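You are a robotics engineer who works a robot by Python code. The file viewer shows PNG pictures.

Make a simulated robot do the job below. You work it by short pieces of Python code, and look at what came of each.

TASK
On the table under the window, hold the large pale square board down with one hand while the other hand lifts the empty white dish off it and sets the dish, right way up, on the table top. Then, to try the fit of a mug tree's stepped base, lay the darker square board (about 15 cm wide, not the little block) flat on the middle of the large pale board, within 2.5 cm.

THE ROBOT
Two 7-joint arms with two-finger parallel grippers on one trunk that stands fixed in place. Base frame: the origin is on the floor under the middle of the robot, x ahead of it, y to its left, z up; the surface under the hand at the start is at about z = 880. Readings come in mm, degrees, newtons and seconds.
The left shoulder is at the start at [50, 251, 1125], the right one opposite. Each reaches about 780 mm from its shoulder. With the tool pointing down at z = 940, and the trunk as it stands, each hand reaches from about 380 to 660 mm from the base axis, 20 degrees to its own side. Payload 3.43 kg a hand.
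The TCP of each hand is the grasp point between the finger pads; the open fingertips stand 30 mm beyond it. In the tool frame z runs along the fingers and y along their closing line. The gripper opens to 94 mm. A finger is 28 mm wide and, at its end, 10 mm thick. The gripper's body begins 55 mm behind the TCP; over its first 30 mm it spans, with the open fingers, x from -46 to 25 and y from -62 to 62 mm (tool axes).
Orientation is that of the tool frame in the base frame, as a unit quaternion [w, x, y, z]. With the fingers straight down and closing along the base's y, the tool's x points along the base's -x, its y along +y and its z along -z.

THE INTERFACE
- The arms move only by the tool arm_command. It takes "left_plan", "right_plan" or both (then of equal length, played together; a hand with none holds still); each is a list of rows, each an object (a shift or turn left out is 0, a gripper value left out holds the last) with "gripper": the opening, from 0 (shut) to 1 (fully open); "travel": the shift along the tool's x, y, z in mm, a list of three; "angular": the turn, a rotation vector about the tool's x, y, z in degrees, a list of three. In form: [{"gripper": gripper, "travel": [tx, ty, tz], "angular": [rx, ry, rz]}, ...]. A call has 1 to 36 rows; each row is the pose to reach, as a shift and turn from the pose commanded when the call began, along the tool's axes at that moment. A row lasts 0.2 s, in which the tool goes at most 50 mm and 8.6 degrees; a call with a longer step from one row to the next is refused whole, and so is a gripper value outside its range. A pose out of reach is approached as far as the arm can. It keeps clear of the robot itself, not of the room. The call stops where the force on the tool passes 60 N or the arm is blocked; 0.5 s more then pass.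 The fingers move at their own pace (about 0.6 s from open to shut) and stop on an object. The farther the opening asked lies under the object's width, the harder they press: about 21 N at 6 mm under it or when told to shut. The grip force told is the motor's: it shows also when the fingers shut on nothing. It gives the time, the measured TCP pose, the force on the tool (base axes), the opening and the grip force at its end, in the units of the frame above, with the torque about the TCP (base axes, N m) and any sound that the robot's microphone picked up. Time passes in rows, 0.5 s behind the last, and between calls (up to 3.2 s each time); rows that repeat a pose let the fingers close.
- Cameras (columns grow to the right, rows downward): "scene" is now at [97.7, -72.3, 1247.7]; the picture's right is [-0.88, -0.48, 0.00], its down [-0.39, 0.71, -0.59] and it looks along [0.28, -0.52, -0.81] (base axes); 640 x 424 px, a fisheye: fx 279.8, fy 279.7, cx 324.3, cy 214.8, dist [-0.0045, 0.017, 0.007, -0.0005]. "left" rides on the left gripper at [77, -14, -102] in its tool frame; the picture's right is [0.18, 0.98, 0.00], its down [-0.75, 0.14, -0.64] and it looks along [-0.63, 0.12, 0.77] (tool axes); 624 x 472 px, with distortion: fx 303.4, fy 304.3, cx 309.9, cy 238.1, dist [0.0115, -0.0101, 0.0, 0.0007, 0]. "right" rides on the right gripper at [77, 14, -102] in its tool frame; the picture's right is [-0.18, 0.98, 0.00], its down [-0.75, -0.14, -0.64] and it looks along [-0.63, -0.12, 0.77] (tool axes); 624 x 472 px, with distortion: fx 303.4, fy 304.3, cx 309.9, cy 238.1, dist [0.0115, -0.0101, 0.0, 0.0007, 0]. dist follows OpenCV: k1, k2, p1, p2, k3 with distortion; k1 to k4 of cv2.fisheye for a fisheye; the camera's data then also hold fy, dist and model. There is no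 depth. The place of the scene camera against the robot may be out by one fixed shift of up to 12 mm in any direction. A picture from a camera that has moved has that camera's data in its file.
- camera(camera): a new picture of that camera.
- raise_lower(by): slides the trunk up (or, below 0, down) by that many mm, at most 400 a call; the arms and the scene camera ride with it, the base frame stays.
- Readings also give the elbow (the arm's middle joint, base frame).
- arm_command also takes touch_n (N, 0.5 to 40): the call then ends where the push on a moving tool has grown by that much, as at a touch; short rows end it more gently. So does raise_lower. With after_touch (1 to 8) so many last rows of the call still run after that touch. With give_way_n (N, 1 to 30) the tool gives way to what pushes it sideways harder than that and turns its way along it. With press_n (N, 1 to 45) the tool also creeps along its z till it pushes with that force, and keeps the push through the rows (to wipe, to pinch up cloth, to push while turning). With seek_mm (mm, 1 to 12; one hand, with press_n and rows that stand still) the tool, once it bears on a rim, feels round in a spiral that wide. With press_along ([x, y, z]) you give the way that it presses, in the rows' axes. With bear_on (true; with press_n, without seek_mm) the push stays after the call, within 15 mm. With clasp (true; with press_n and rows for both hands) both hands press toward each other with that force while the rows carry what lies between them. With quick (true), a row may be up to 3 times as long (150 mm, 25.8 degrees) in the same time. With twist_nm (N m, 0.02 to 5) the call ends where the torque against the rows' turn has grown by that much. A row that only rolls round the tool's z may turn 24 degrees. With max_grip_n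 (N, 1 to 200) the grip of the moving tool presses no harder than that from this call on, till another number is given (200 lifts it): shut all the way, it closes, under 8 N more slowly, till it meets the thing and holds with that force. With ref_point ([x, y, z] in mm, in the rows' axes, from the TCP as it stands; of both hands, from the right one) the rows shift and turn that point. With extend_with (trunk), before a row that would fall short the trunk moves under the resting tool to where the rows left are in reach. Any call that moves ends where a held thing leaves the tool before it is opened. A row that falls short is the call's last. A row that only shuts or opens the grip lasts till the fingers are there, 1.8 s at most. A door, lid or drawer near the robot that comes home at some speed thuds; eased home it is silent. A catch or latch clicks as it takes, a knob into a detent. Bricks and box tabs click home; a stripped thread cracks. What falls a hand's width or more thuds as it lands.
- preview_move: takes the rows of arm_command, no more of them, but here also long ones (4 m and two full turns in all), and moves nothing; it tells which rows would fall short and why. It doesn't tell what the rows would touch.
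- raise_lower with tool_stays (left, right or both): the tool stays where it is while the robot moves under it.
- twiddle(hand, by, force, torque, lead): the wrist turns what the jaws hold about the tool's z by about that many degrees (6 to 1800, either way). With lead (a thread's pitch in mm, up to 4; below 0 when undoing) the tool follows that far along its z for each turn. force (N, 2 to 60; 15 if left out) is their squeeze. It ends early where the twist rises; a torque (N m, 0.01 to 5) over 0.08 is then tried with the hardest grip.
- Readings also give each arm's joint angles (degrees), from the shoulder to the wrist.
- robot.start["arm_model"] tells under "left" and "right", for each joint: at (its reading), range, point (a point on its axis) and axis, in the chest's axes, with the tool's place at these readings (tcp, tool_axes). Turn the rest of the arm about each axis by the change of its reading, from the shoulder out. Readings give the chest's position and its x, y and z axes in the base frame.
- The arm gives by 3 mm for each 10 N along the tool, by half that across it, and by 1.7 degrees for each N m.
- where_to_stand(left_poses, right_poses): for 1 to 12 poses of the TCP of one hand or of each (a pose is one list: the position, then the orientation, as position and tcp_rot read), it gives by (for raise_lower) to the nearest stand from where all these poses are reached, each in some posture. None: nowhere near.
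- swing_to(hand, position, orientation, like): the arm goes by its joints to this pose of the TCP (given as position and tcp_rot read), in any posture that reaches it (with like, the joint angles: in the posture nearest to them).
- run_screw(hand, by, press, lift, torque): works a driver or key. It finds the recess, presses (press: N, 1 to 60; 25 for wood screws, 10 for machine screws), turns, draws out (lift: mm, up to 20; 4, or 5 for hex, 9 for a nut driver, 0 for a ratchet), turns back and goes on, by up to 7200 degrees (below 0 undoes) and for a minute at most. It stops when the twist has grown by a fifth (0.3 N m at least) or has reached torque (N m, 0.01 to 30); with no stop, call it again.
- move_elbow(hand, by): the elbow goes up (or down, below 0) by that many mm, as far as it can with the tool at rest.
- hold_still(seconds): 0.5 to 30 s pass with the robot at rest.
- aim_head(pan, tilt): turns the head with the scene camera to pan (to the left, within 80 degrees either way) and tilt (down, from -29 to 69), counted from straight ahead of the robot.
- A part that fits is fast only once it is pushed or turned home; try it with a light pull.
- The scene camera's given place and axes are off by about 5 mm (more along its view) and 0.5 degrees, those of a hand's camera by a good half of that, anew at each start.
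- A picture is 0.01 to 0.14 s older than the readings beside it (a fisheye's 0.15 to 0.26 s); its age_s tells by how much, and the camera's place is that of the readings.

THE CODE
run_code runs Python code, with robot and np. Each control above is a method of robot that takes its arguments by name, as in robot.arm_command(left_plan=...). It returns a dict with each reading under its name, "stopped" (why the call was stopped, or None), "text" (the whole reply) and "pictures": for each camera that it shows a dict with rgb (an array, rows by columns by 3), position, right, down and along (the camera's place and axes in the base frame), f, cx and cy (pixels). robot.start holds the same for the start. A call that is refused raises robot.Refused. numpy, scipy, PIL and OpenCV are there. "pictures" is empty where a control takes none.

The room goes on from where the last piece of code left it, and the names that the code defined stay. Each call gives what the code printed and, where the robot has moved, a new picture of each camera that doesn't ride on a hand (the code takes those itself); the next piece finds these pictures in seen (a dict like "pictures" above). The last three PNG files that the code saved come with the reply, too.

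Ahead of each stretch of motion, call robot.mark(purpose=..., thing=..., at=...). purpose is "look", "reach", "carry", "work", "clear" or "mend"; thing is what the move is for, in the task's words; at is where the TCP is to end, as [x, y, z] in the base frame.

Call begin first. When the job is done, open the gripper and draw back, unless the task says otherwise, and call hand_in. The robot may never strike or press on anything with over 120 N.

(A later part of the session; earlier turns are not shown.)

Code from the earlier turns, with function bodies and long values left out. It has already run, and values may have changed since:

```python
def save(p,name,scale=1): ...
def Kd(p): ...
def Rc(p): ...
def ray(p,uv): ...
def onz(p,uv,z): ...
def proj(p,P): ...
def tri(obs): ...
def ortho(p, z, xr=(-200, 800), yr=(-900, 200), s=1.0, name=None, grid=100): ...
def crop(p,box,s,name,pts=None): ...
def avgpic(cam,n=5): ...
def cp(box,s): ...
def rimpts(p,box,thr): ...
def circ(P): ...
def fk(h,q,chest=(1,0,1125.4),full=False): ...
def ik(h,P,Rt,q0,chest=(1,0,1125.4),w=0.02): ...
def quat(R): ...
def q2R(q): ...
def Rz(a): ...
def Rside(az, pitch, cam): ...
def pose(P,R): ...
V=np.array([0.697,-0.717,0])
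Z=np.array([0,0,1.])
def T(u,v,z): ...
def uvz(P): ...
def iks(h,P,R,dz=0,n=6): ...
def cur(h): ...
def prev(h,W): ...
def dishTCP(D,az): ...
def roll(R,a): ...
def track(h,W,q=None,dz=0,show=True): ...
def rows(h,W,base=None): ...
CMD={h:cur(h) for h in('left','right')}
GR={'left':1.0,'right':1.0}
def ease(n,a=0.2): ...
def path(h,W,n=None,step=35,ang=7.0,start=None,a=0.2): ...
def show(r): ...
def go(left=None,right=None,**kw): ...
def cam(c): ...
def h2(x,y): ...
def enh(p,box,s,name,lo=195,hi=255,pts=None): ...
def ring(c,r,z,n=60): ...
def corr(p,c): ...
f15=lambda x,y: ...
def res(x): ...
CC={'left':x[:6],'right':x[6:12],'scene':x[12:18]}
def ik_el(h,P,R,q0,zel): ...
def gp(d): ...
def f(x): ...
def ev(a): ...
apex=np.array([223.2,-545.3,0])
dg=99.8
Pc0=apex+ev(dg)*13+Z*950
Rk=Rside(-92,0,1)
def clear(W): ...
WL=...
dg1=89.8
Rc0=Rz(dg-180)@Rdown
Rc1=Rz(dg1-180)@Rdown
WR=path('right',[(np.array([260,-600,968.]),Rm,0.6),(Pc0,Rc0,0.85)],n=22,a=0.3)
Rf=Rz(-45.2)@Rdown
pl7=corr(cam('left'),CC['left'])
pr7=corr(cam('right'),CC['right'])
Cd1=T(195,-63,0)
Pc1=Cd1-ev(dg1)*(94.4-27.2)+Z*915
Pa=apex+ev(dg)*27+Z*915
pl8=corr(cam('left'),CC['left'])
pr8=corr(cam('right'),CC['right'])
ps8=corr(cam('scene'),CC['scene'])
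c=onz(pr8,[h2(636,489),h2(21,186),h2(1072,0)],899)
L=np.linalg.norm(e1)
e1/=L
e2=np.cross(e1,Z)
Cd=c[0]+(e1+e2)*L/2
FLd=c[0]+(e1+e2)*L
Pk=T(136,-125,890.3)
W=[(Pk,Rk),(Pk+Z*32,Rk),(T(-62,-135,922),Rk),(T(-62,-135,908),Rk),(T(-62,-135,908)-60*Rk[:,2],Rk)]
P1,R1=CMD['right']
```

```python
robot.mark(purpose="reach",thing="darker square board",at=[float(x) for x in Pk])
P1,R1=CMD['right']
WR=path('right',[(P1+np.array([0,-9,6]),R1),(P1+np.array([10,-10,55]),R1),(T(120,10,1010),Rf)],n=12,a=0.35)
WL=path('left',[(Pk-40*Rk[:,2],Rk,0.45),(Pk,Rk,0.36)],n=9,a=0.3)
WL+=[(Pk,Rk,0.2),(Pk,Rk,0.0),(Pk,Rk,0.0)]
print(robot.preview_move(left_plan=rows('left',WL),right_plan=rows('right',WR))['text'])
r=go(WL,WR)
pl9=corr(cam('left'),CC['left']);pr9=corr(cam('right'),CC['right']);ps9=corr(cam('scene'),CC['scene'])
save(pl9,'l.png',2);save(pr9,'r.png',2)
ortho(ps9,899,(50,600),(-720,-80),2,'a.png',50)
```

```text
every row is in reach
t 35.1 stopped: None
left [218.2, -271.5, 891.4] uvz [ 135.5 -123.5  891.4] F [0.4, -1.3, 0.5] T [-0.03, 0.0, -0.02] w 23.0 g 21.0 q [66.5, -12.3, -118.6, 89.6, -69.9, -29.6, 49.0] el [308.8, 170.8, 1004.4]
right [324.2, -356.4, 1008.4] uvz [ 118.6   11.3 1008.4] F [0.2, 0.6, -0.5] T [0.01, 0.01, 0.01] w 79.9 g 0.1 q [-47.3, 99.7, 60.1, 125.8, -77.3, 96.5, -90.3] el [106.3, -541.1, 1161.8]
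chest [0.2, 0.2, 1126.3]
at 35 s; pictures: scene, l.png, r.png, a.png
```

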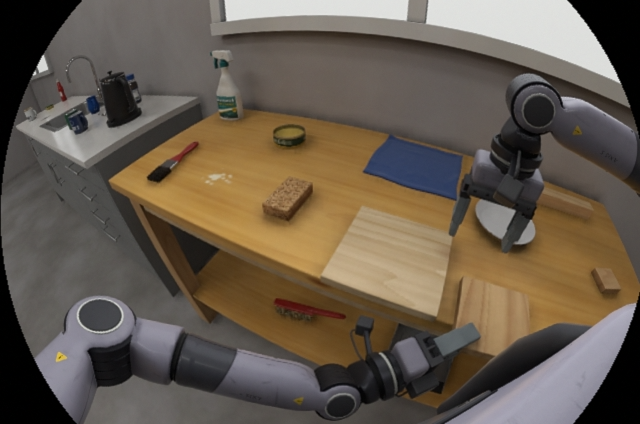

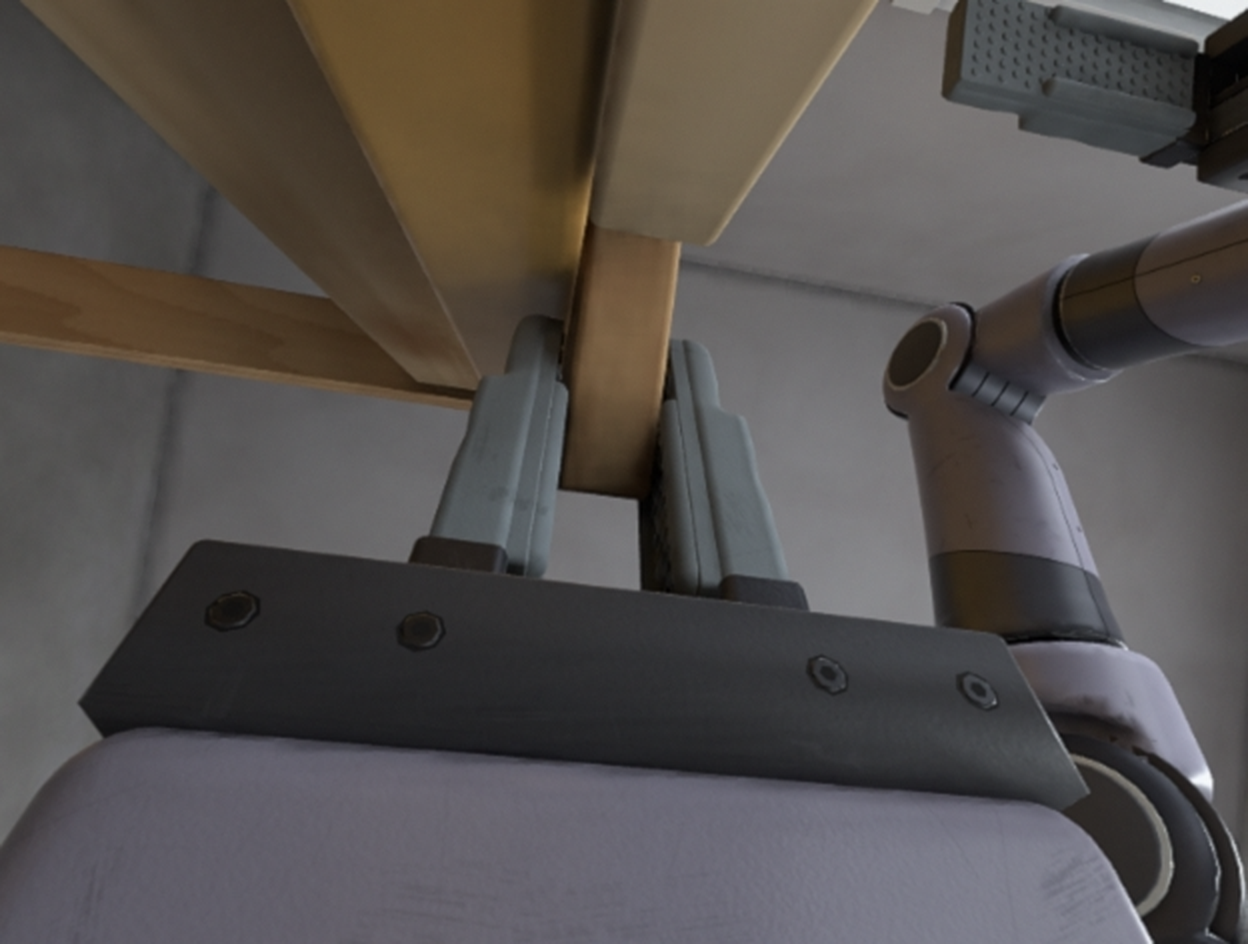

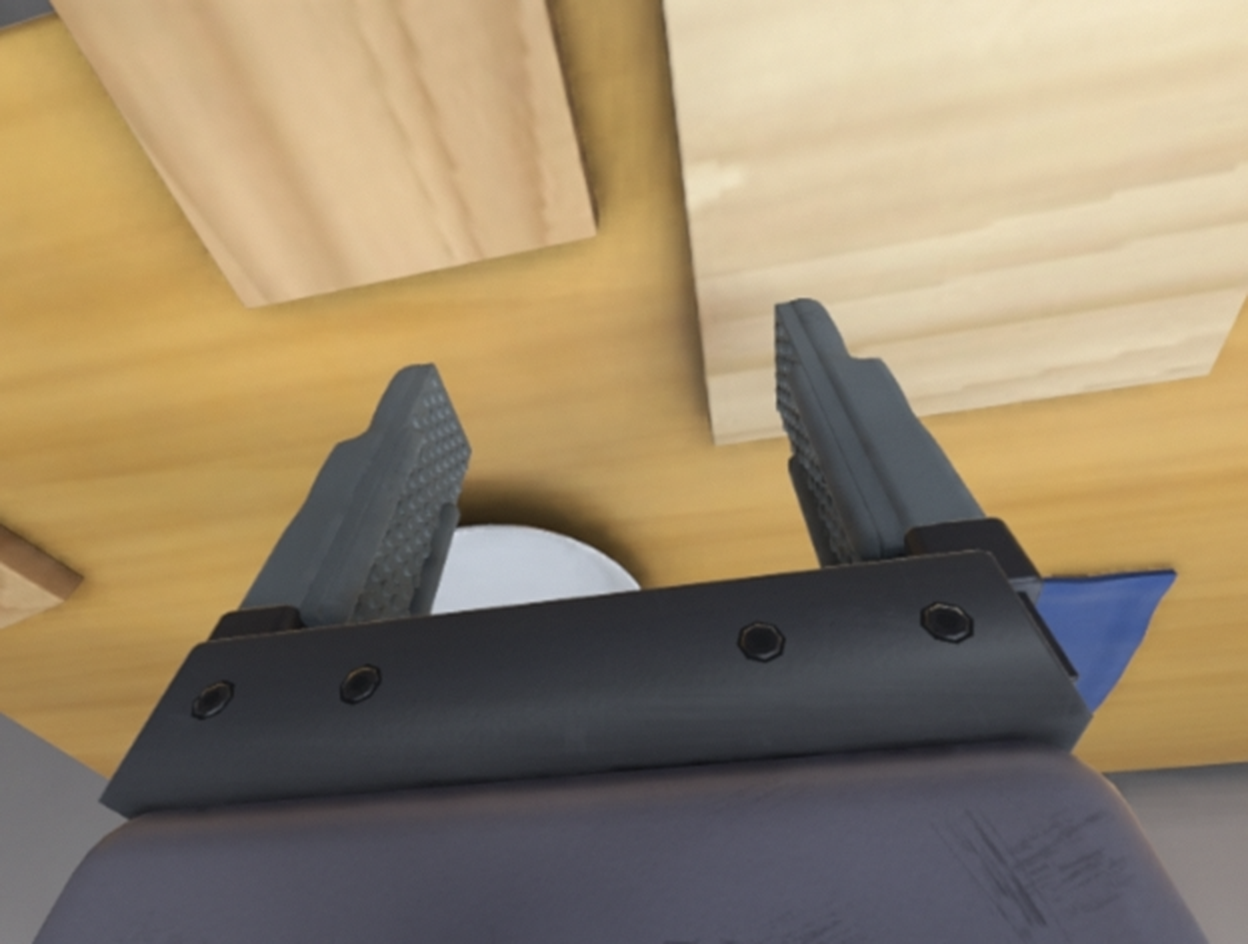

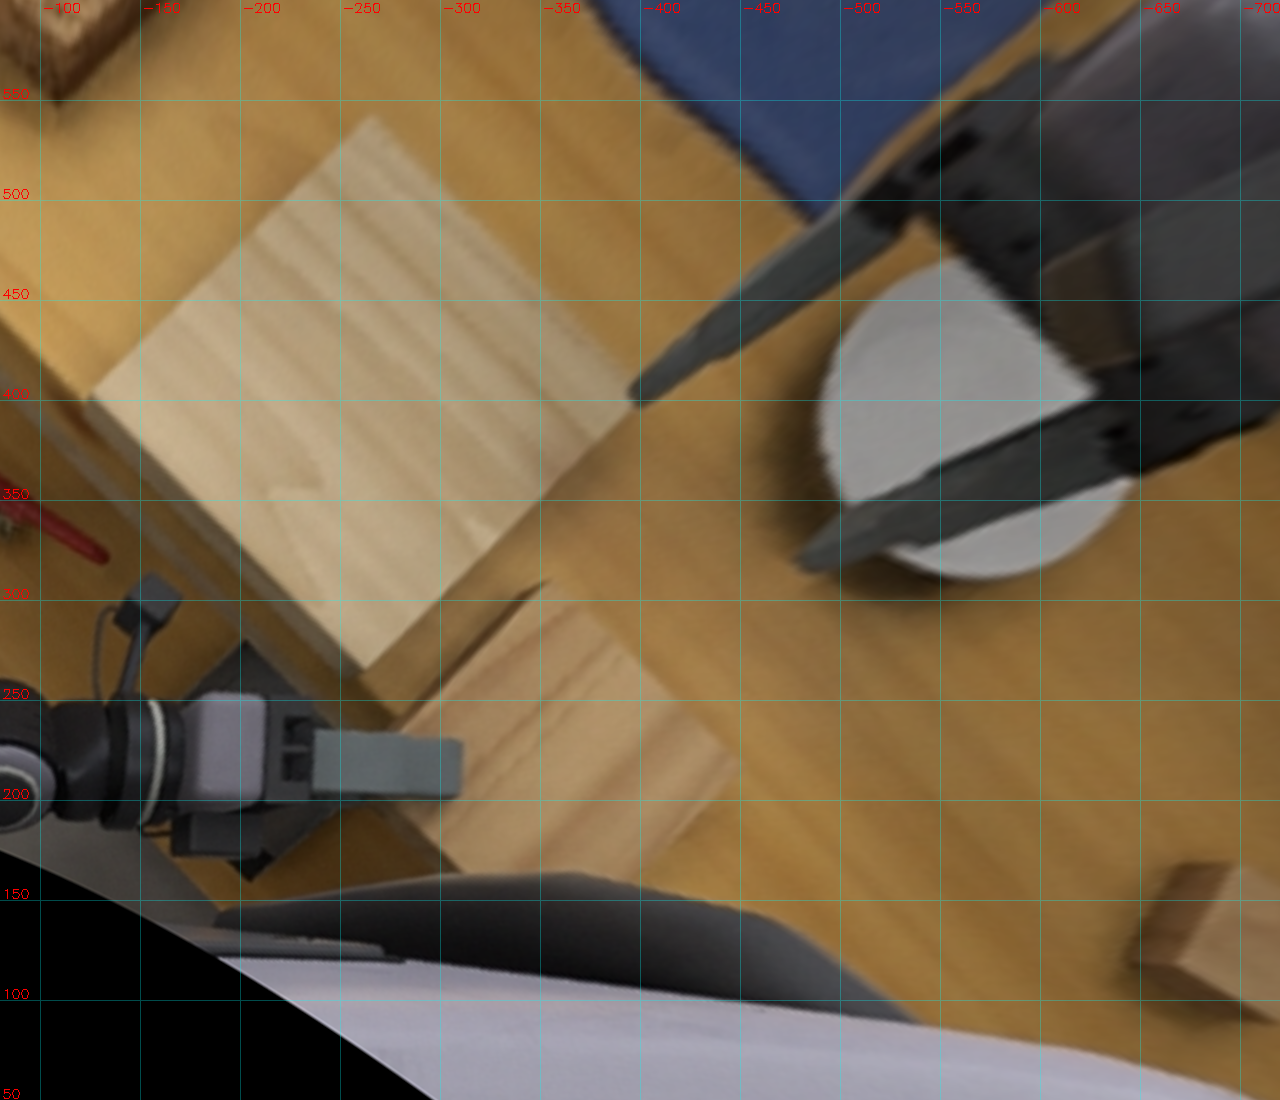

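```python
Pq=T(-59,-135,908.5)
robot.mark(purpose="carry",thing="darker square board",at=[float(x) for x in Pq])
Pk_meas=cur('left')
cb=onz(pr9,[h2(249,308),h2(596,234)],899);print(uvz(cb))
W=[(Pk+Z*z-V*v,Rk) for z,v in((3,0),(10,1),(20,4),(30,8),(36,10),(38,11))]
r=go(left=W)
pl9=corr(cam('left'),CC['left']);pr10=corr(cam('right'),CC['right']);ps9=corr(cam('scene'),CC['scene'])
P,R=cur('left')
corn=np.array([c[0],c[1],FLd,c[0]+e2*L])
pred=P+(corn-Pk_meas[0])@Pk_meas[1]@R.T
crop(pl9,(150,0,450,320),3,'l.png',np.r_[pred,pred-Z*18]);crop(pr10,(0,0,400,240),3,'r.png',pred);crop(ps9,(320,200,560,400),4,'a.png',pred)
print(proj(pr10,pred)*3,proj(ps9,pred))
```

```text
[[256.5   4.7 899. ]
 [124.7   1.  899. ]]
t 36.6 stopped: None
left [209.6, -263.6, 927.5] uvz [ 136.1 -135.1  927.5] F [-0.4, 0.5, -1.0] T [0.13, -0.02, -0.01] w 23.0 g 20.8 q [72.1, -11.1, -116.4, 97.8, -57.4, -30.7, 39.7] el [323.7, 177.4, 1029.3]
right [324.2, -356.5, 1008.4] uvz [ 118.7   11.4 1008.4] F [-1.0, 0.2, 0.5] T [-0.04, -0.01, 0.02] w 79.9 g 0.0 q [-47.3, 99.7, 60.1, 125.8, -77.3, 96.6, -90.3] el [106.3, -541.1, 1161.8]
chest [0.3, 0.1, 1126.3]
[[   263.3    484. ]
 [-30000.  -30000. ]
 [-30000.  -30000. ]
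 [   875.7    352.2]] [[535.4 287.3]
 [539.8 358.8]
 [459.9 338.1]
 [468.3 266.9]]
at 37 s; pictures: scene, l.png, r.png, a.png
```

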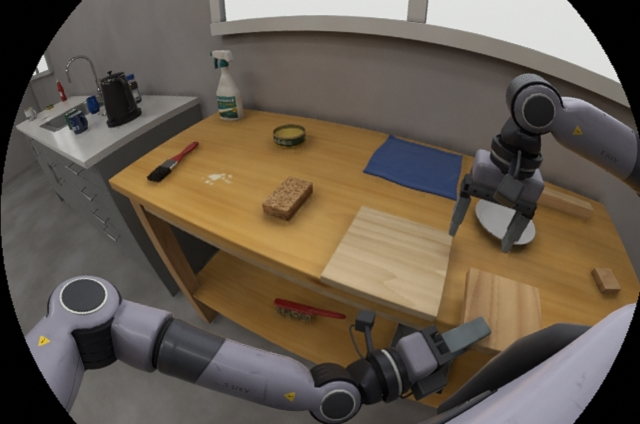

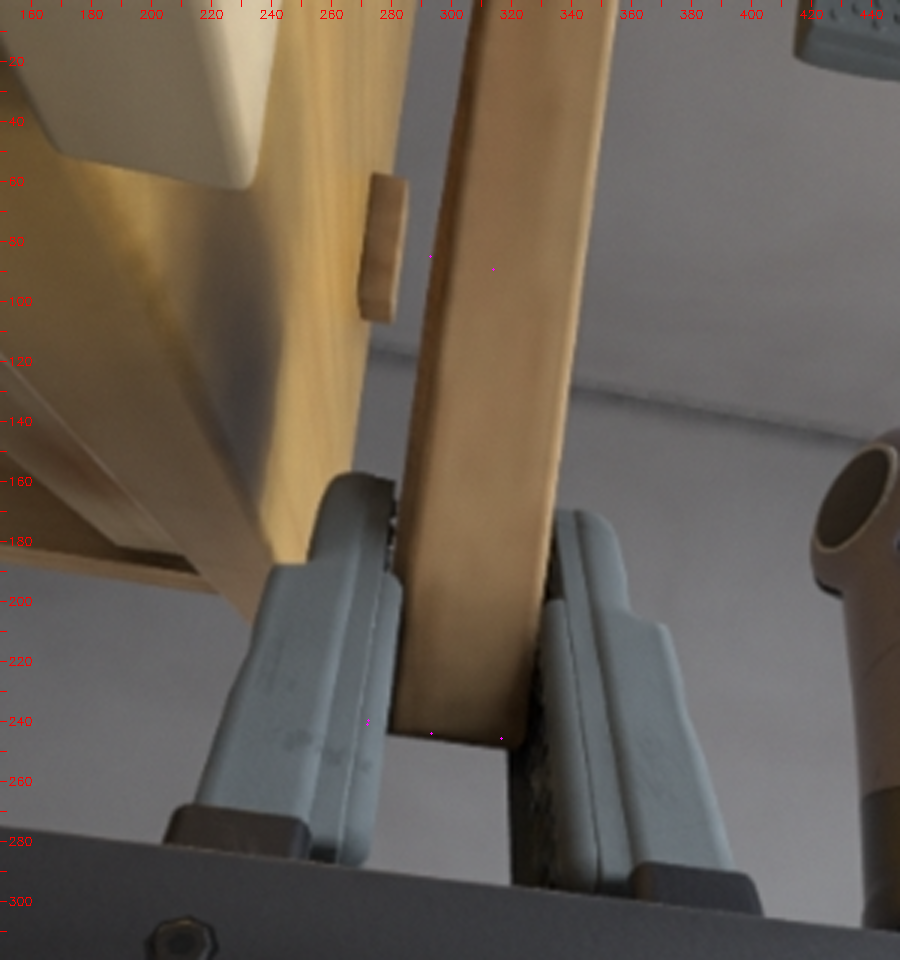

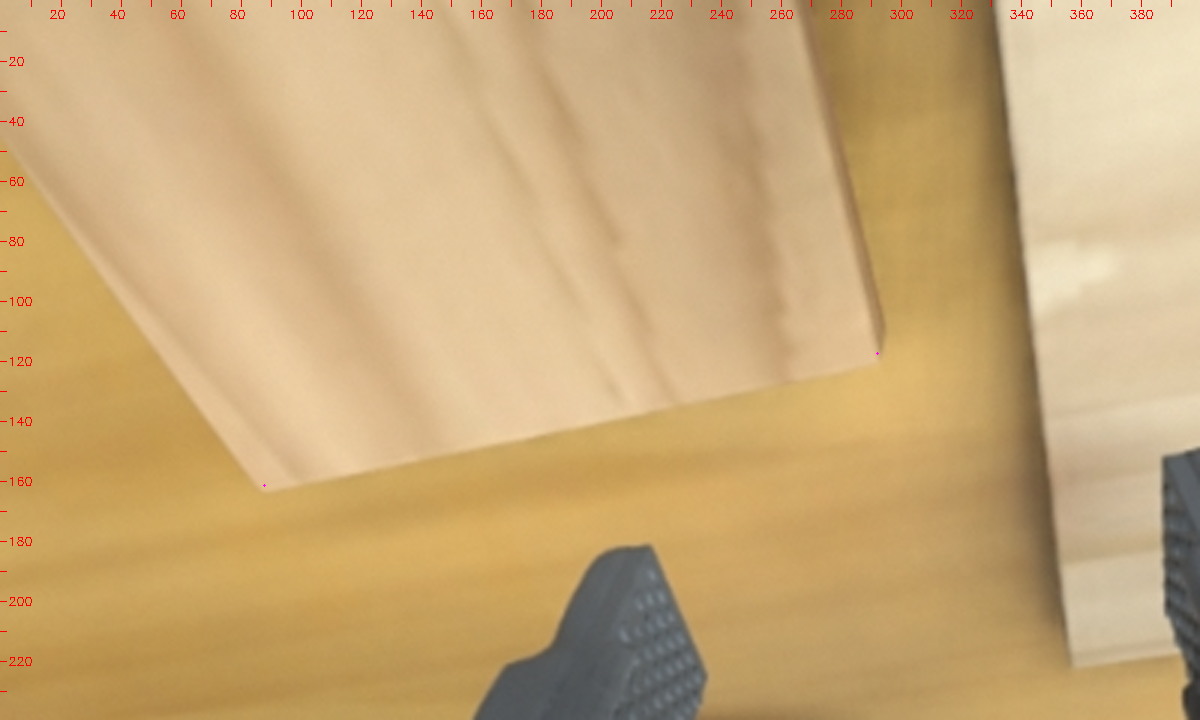

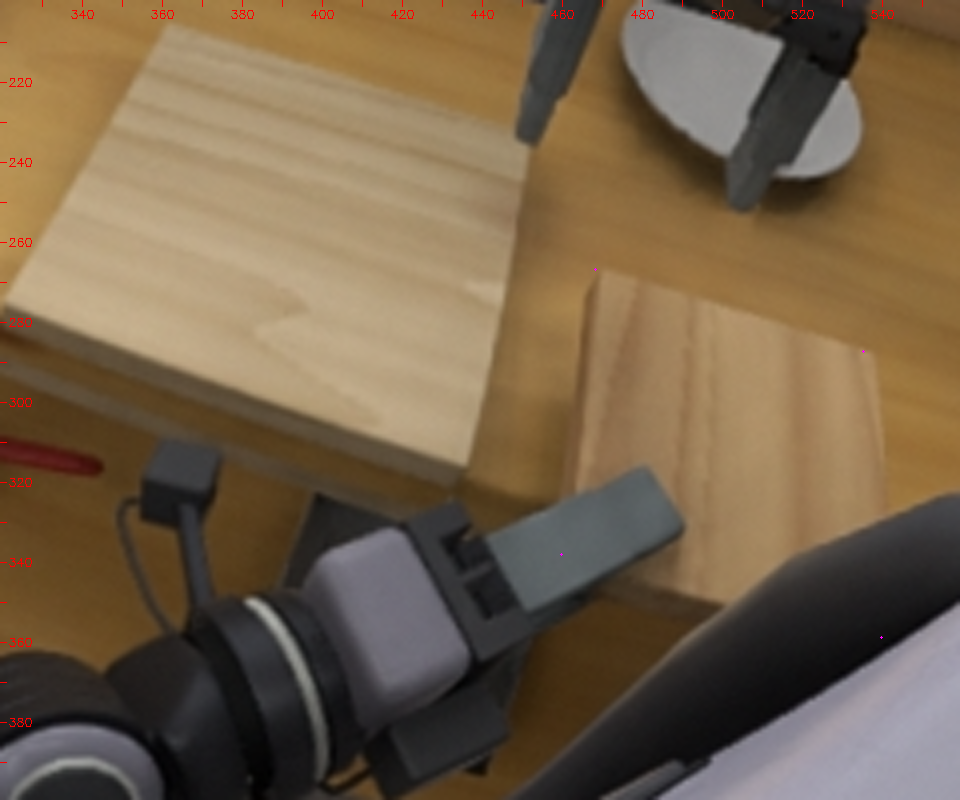

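```python
Rq=Rside(-93,0,1);Pq=T(-60,-133,909.3)
robot.mark(purpose="carry",thing="darker square board",at=[float(x) for x in Pq])
W=path('left',[(T(-30,-136,927),Rq),(Pq+Z*9,Rq)],n=11,a=0.35)
r=go(left=W)
if r['stopped'] is None:
    r=go(left=[(Pq+Z*z,Rq) for z in (5,2,0.5,-1,-2,-3,-4)],touch_n=3)
pl9=corr(cam('left'),CC['left']);pr10=corr(cam('right'),CC['right']);ps9=corr(cam('scene'),CC['scene'])
crop(pl9,(150,0,450,320),3,'l.png');save(pr10,'r.png',2);ortho(ps9,917,(150,600),(-450,0),2.5,'a.png',50)
```

```text
t 39.2 stopped: None
left [351.6, -128.9, 916.8] uvz [ -59.6 -132.7  916.8] F [0.1, 0.4, -1.9] T [0.11, 0.02, 0.0] w 23.0 g 20.9 q [83.9, 11.7, -124.4, 95.9, -108.1, -34.6, 95.7] el [341.5, 294.4, 1082.2]
right [323.7, -356.1, 1009.9] uvz [ 118.8   10.7 1009.9] F [0.9, -0.1, 0.1] T [-0.02, -0.02, 0.01] w 79.9 g 0.1 q [-47.2, 99.7, 60.1, 125.8, -77.3, 96.6, -90.3] el [106.3, -541.1, 1161.8]
chest [0.3, 0.2, 1126.6]
t 40.8 stopped: stopped in row 6 (left hand): the force on the tool changed by as much as was asked; the commanded pose now lies on the row's line, as far along as the tool got
left [352.8, -127.4, 908.5] uvz [ -61.5 -133.   908.5] F [0.2, -0.7, 0.9] T [0.01, 0.01, 0.01] w 23.0 g 21.2 q [82.5, 11.2, -124.9, 94.4, -108.9, -36.0, 95.6] el [342.0, 295.1, 1074.4]
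right [323.6, -356.1, 1009.9] uvz [ 118.9   10.7 1009.9] F [0.1, 0.2, 0.4] T [-0.03, 0.0, 0.0] w 79.9 g 0.0 q [-47.3, 99.7, 60.1, 125.8, -77.3, 96.6, -90.3] el [106.3, -541.1, 1161.8]
chest [0.2, 0.2, 1126.6]
at 41 s; pictures: scene, l.png, r.png, a.png
```

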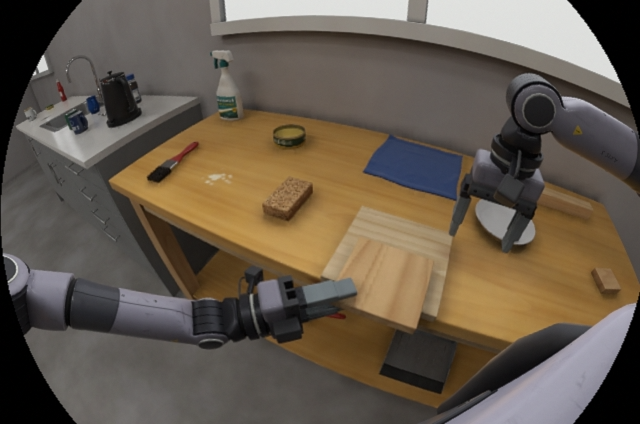

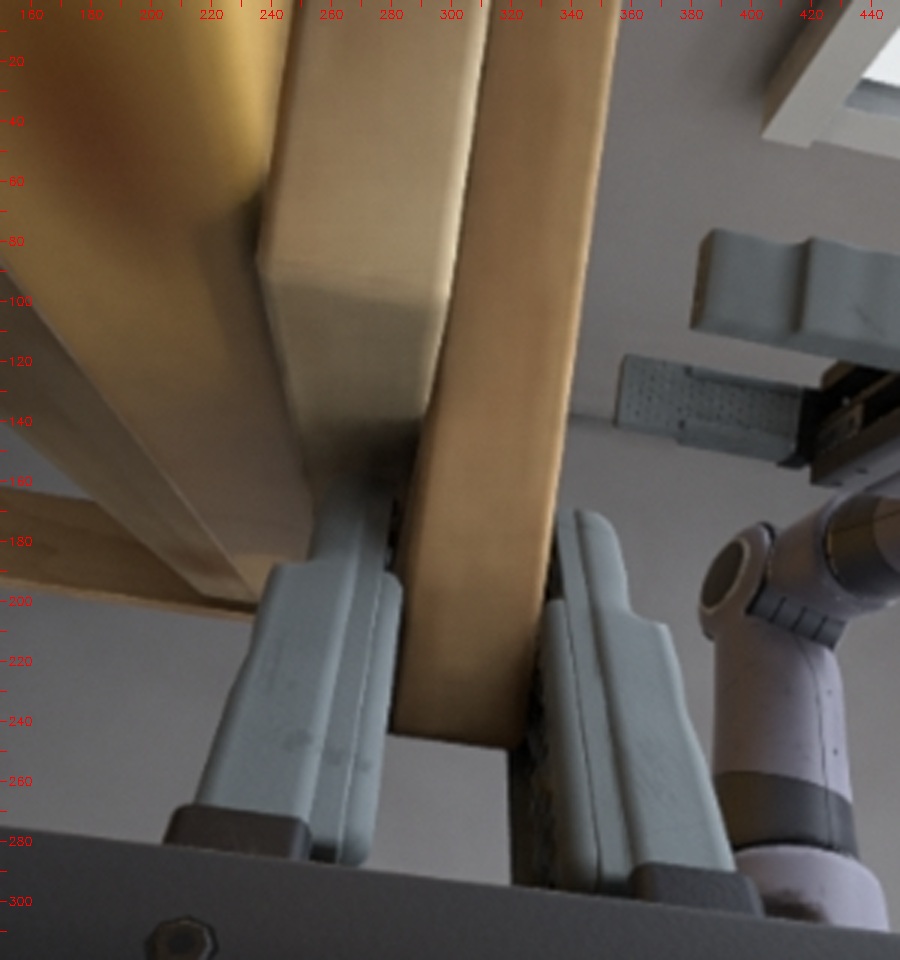

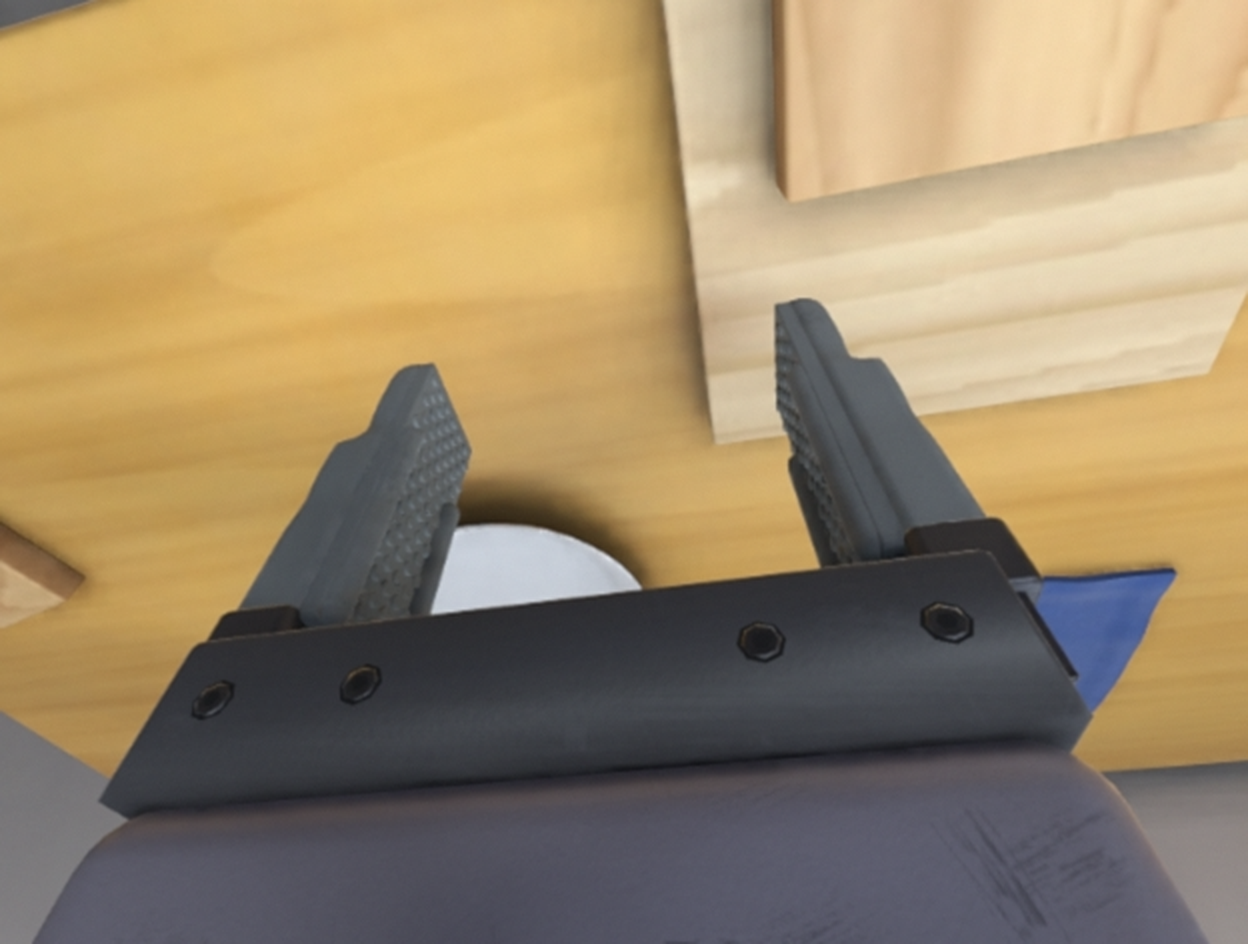

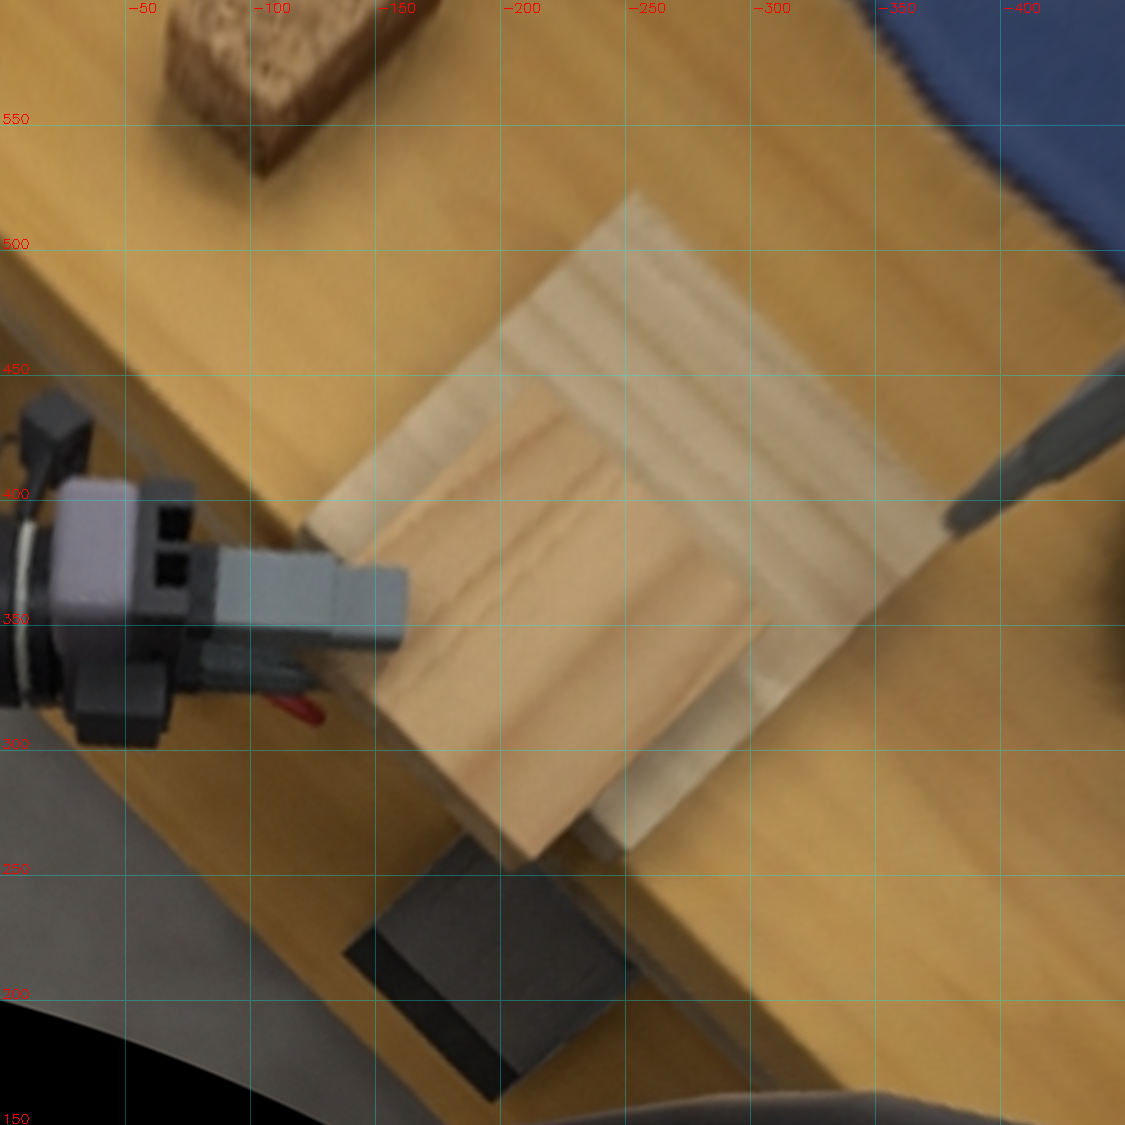

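```python
d_=uvz(onz(pr10,[h2(791,201),h2(1247,118),h2(786,0)],917));print('dark',d_)
print('pale',uvz(onz(pr10,[h2(715,444),h2(1209,373),h2(664,0)],899)))
P0,R0=CMD['left']
Pl_end=np.array([345,10,950.])
Pf0=T(-3,-166,934)
WL=[(P0,R0,0.42),(P0-R0[:,2]*1,R0,0.5)]
GR['left']=0.5
WL+=path('left',[(P0-R0[:,2]*55,R0,0.6),(Pl_end,Rside(-88,8,1),0.8)],n=14,start=(P0-R0[:,2]*1,R0),a=0.2)
P1,R1=CMD['right']
WR=[(P1,R1)]+path('right',[(T(45,-95,1000),Rf),(T(0,-162,968),Rf),(Pf0,Rf)],n=15,a=0.4)
print(robot.preview_move(left_plan=rows('left',WL+[WL[-1]]),right_plan=rows('right',WR+[(T(-3.5,-80,934),Rf)]))['text'])
for a,b in zip(WL,WR):print(uvz(a[0]),uvz(b[0]))
```

```text
dark [[ 65.4  -4.3 917. ]
 [-58.6  -4.6 917. ]
 [ 66.7 -52.7 917. ]]
pale [[ 94.1  97.2 899. ]
 [-99.9  95.6 899. ]
 [ 95.9 -57.2 899. ]]
every row is in reach
[ -61.5 -133.   908.5] [ 120.   10. 1010.]
[ -62.2 -133.6  908.5] [ 117.4    6.5 1010. ]
[ -64.9 -135.8  908.4] [ 112.3   -0.4 1009.9]
[ -71.1 -141.   908.3] [ 104.7  -10.8 1009.5]
[ -80.2 -149.1  908.1] [  94.7  -24.6 1008.8]
[ -89.4 -157.7  908.1] [  82.5  -41.7 1007.3]
[ -98.2 -166.3  908. ] [  68.3  -61.6 1005. ]
[-106.5 -174.9  908.3] [  54.2  -81.8 1002.1]
[-114.4 -183.7  910.4] [  40.  -102.2  998.6]
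[-121.9 -192.6  914.2] [  24.  -126.1  992.1]
[-128.9 -201.6  919.6] [   9.6 -147.8  982.5]
[-135.5 -210.7  926.2] [   1.4 -160.   972.1]
[-141.6 -220.   934. ] [  -1.2 -163.6  961.1]
[-147.  -228.8  942. ] [  -2.5 -165.3  948.4]
[-150.3 -234.5  947.6] [  -2.9 -165.9  938.8]
[-151.7 -236.9  950. ] [  -3. -166.  934.]
at 41 s; pictures: scene
```

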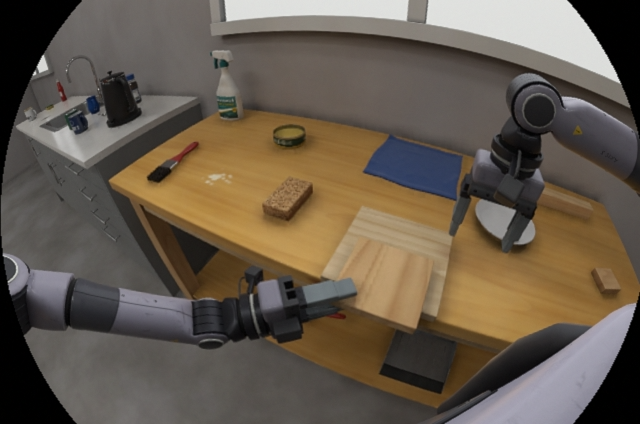

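```python
robot.mark(purpose="clear",thing="darker square board",at=[float(x) for x in Pl_end])
r=go(left=[WL[0]])
robot.mark(purpose="reach",thing="darker square board",at=[float(x) for x in Pf0])
r=go(WL[1:],WR[1:])
pr11=corr(cam('right'),CC['right']);ps11=corr(cam('scene'),CC['scene']);pl11=corr(cam('left'),CC['left'])
save(pl11,'l.png',2);save(pr11,'r.png',2);ortho(pr11,917,(150,600),(-450,0),2.5,'a.png',50)
```

```text
t 41.5 stopped: None
left [352.7, -127.4, 908.6] uvz [ -61.4 -133.   908.6] F [0.5, 0.1, 0.0] T [0.01, 0.02, 0.0] w 39.0 g 0.1 q [82.8, 11.3, -124.9, 94.6, -108.8, -35.4, 95.5] el [342.0, 290.8, 1081.9]
right [323.6, -356.1, 1009.9] uvz [ 118.9   10.7 1009.9] F [0.4, -0.1, 0.3] T [0.0, -0.01, 0.0] w 79.9 g 0.1 q [-47.2, 99.7, 60.1, 125.8, -77.3, 96.6, -90.3] el [106.3, -541.1, 1161.8]
chest [0.2, 0.2, 1126.6]
t 45.1 stopped: None
left [345.3, 8.3, 951.1] uvz [-150.7 -235.5  951.1] F [0.1, 0.1, -0.4] T [0.0, 0.03, 0.03] w 76.0 g 0.1 q [97.4, 39.4, -130.5, 120.1, -115.6, -25.6, 99.4] el [288.1, 431.0, 1140.9]
right [287.5, -146.6, 933.9] uvz [  -1.3 -164.7  933.9] F [-0.1, -0.5, -0.2] T [0.01, -0.03, 0.01] w 79.9 g 0.1 q [-57.2, 146.7, 56.7, 134.7, -78.3, 62.3, -44.3] el [275.2, -400.5, 1254.9]
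chest [0.4, 0.2, 1124.6]
at 45 s; pictures: scene, l.png, r.png, a.png
```

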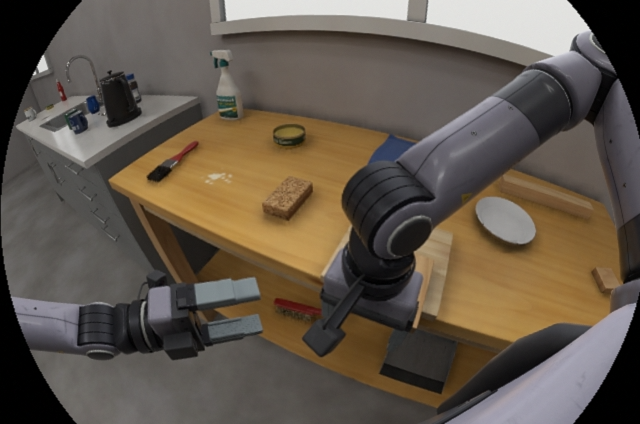

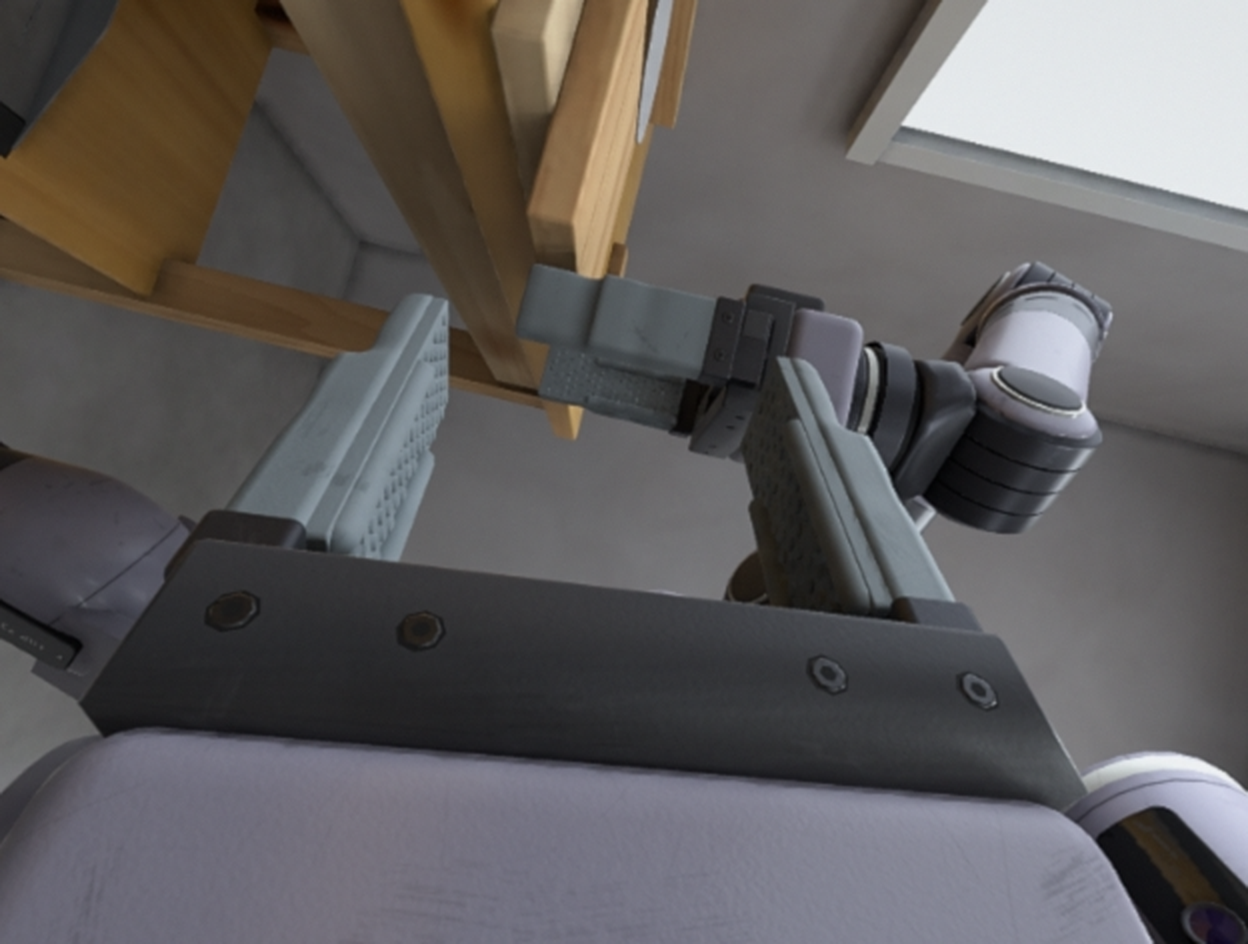

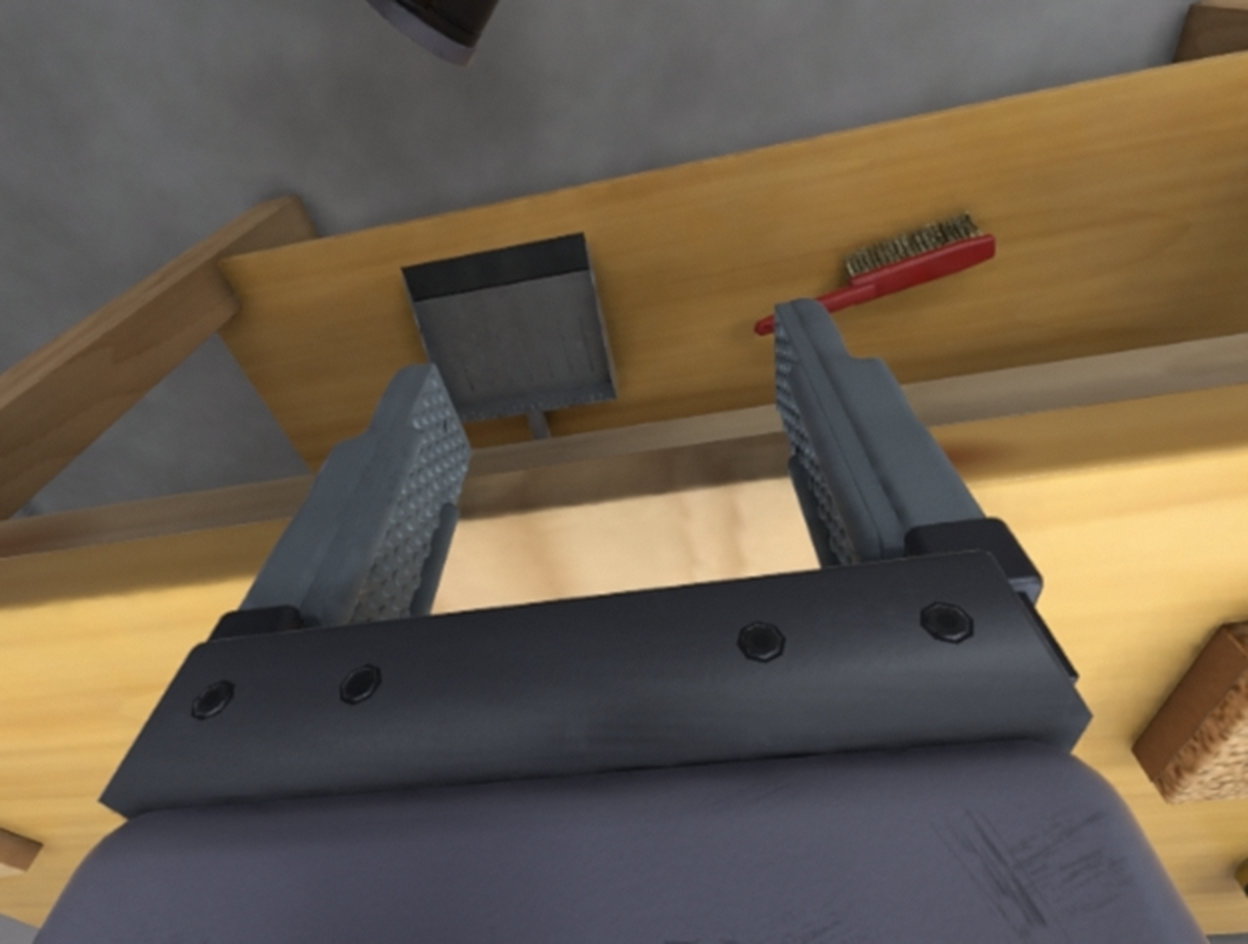

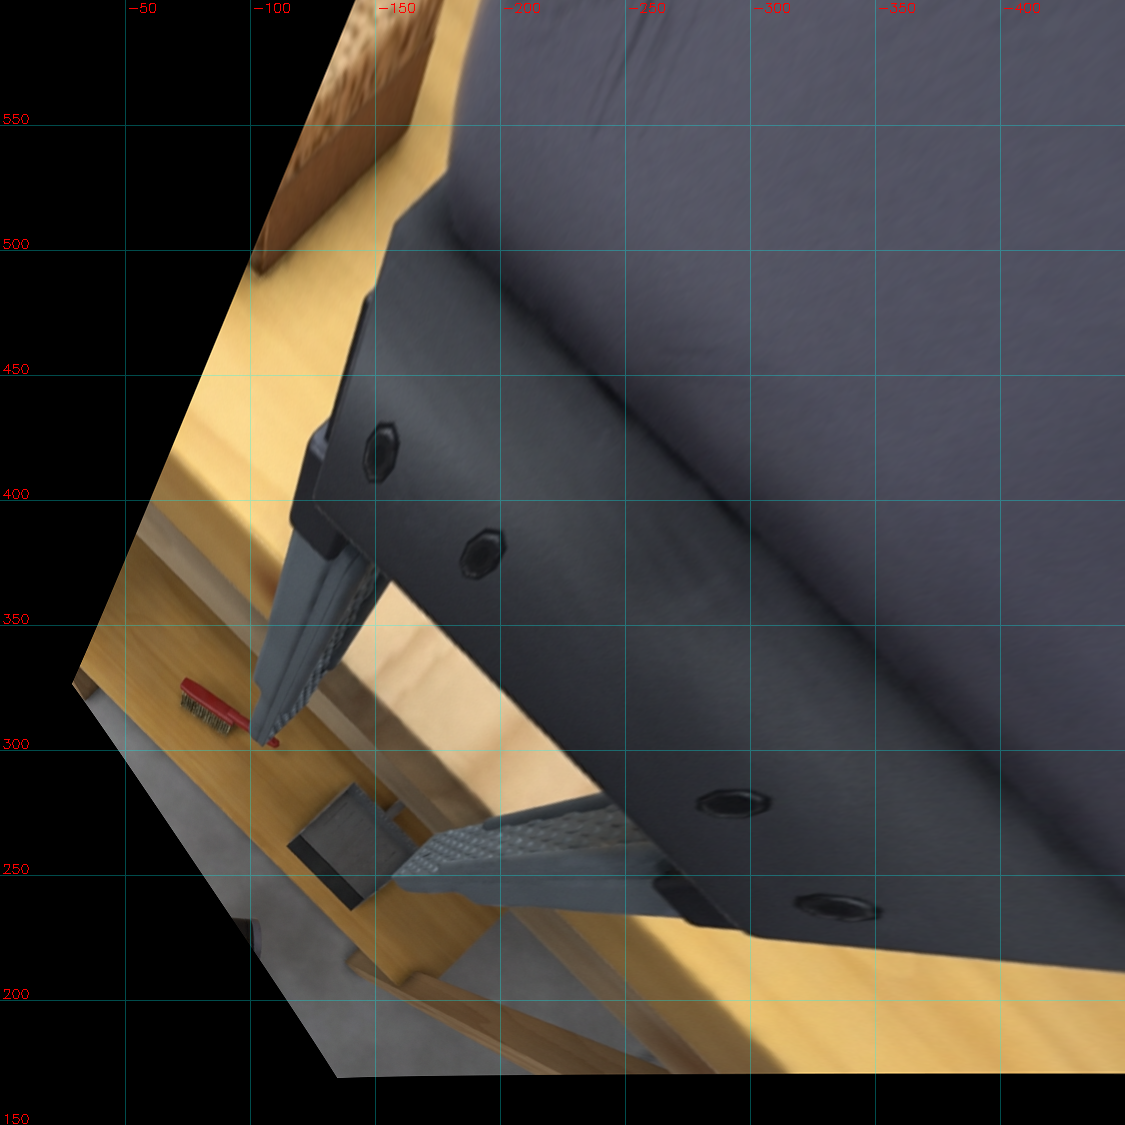

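```python
Pf1=T(-4.5,-81,935)
robot.mark(purpose="work",thing="slide the darker square board to the middle of the large pale board",at=[float(x) for x in Pf1])
W=[(T(-3,-160,935),Rf),(T(-3,-153,935),Rf),(T(-3,-148,935),Rf)]
W+=[(T(-3-1.5*(v+148)/67,v,935),Rf) for v in(-140,-130,-119,-108,-98,-90,-84,-81)]
r=go(right=W)
pr11=corr(cam('right'),CC['right']);ps11=corr(cam('scene'),CC['scene']);pl11=corr(cam('left'),CC['left'])
save(pl11,'l.png',2);save(pr11,'r.png',2)
```

```text
t 47.6 stopped: None
left [345.4, 8.2, 951.0] uvz [-150.7 -235.3  951. ] F [-1.2, 0.0, -0.5] T [-0.01, 0.04, -0.01] w 76.0 g 0.0 q [96.9, 39.3, -130.6, 119.8, -115.7, -25.7, 99.2] el [289.6, 429.0, 1143.7]
right [349.0, -205.4, 933.7] uvz [ -4.4 -79.7 933.7] F [0.2, 0.7, 0.5] T [-0.01, -0.01, 0.03] w 79.9 g 0.0 q [-57.5, 135.5, 52.1, 125.6, -78.2, 66.6, -63.8] el [248.4, -446.0, 1238.4]
chest [0.6, 0.0, 1127.0]
at 48 s; pictures: scene, l.png, r.png
```

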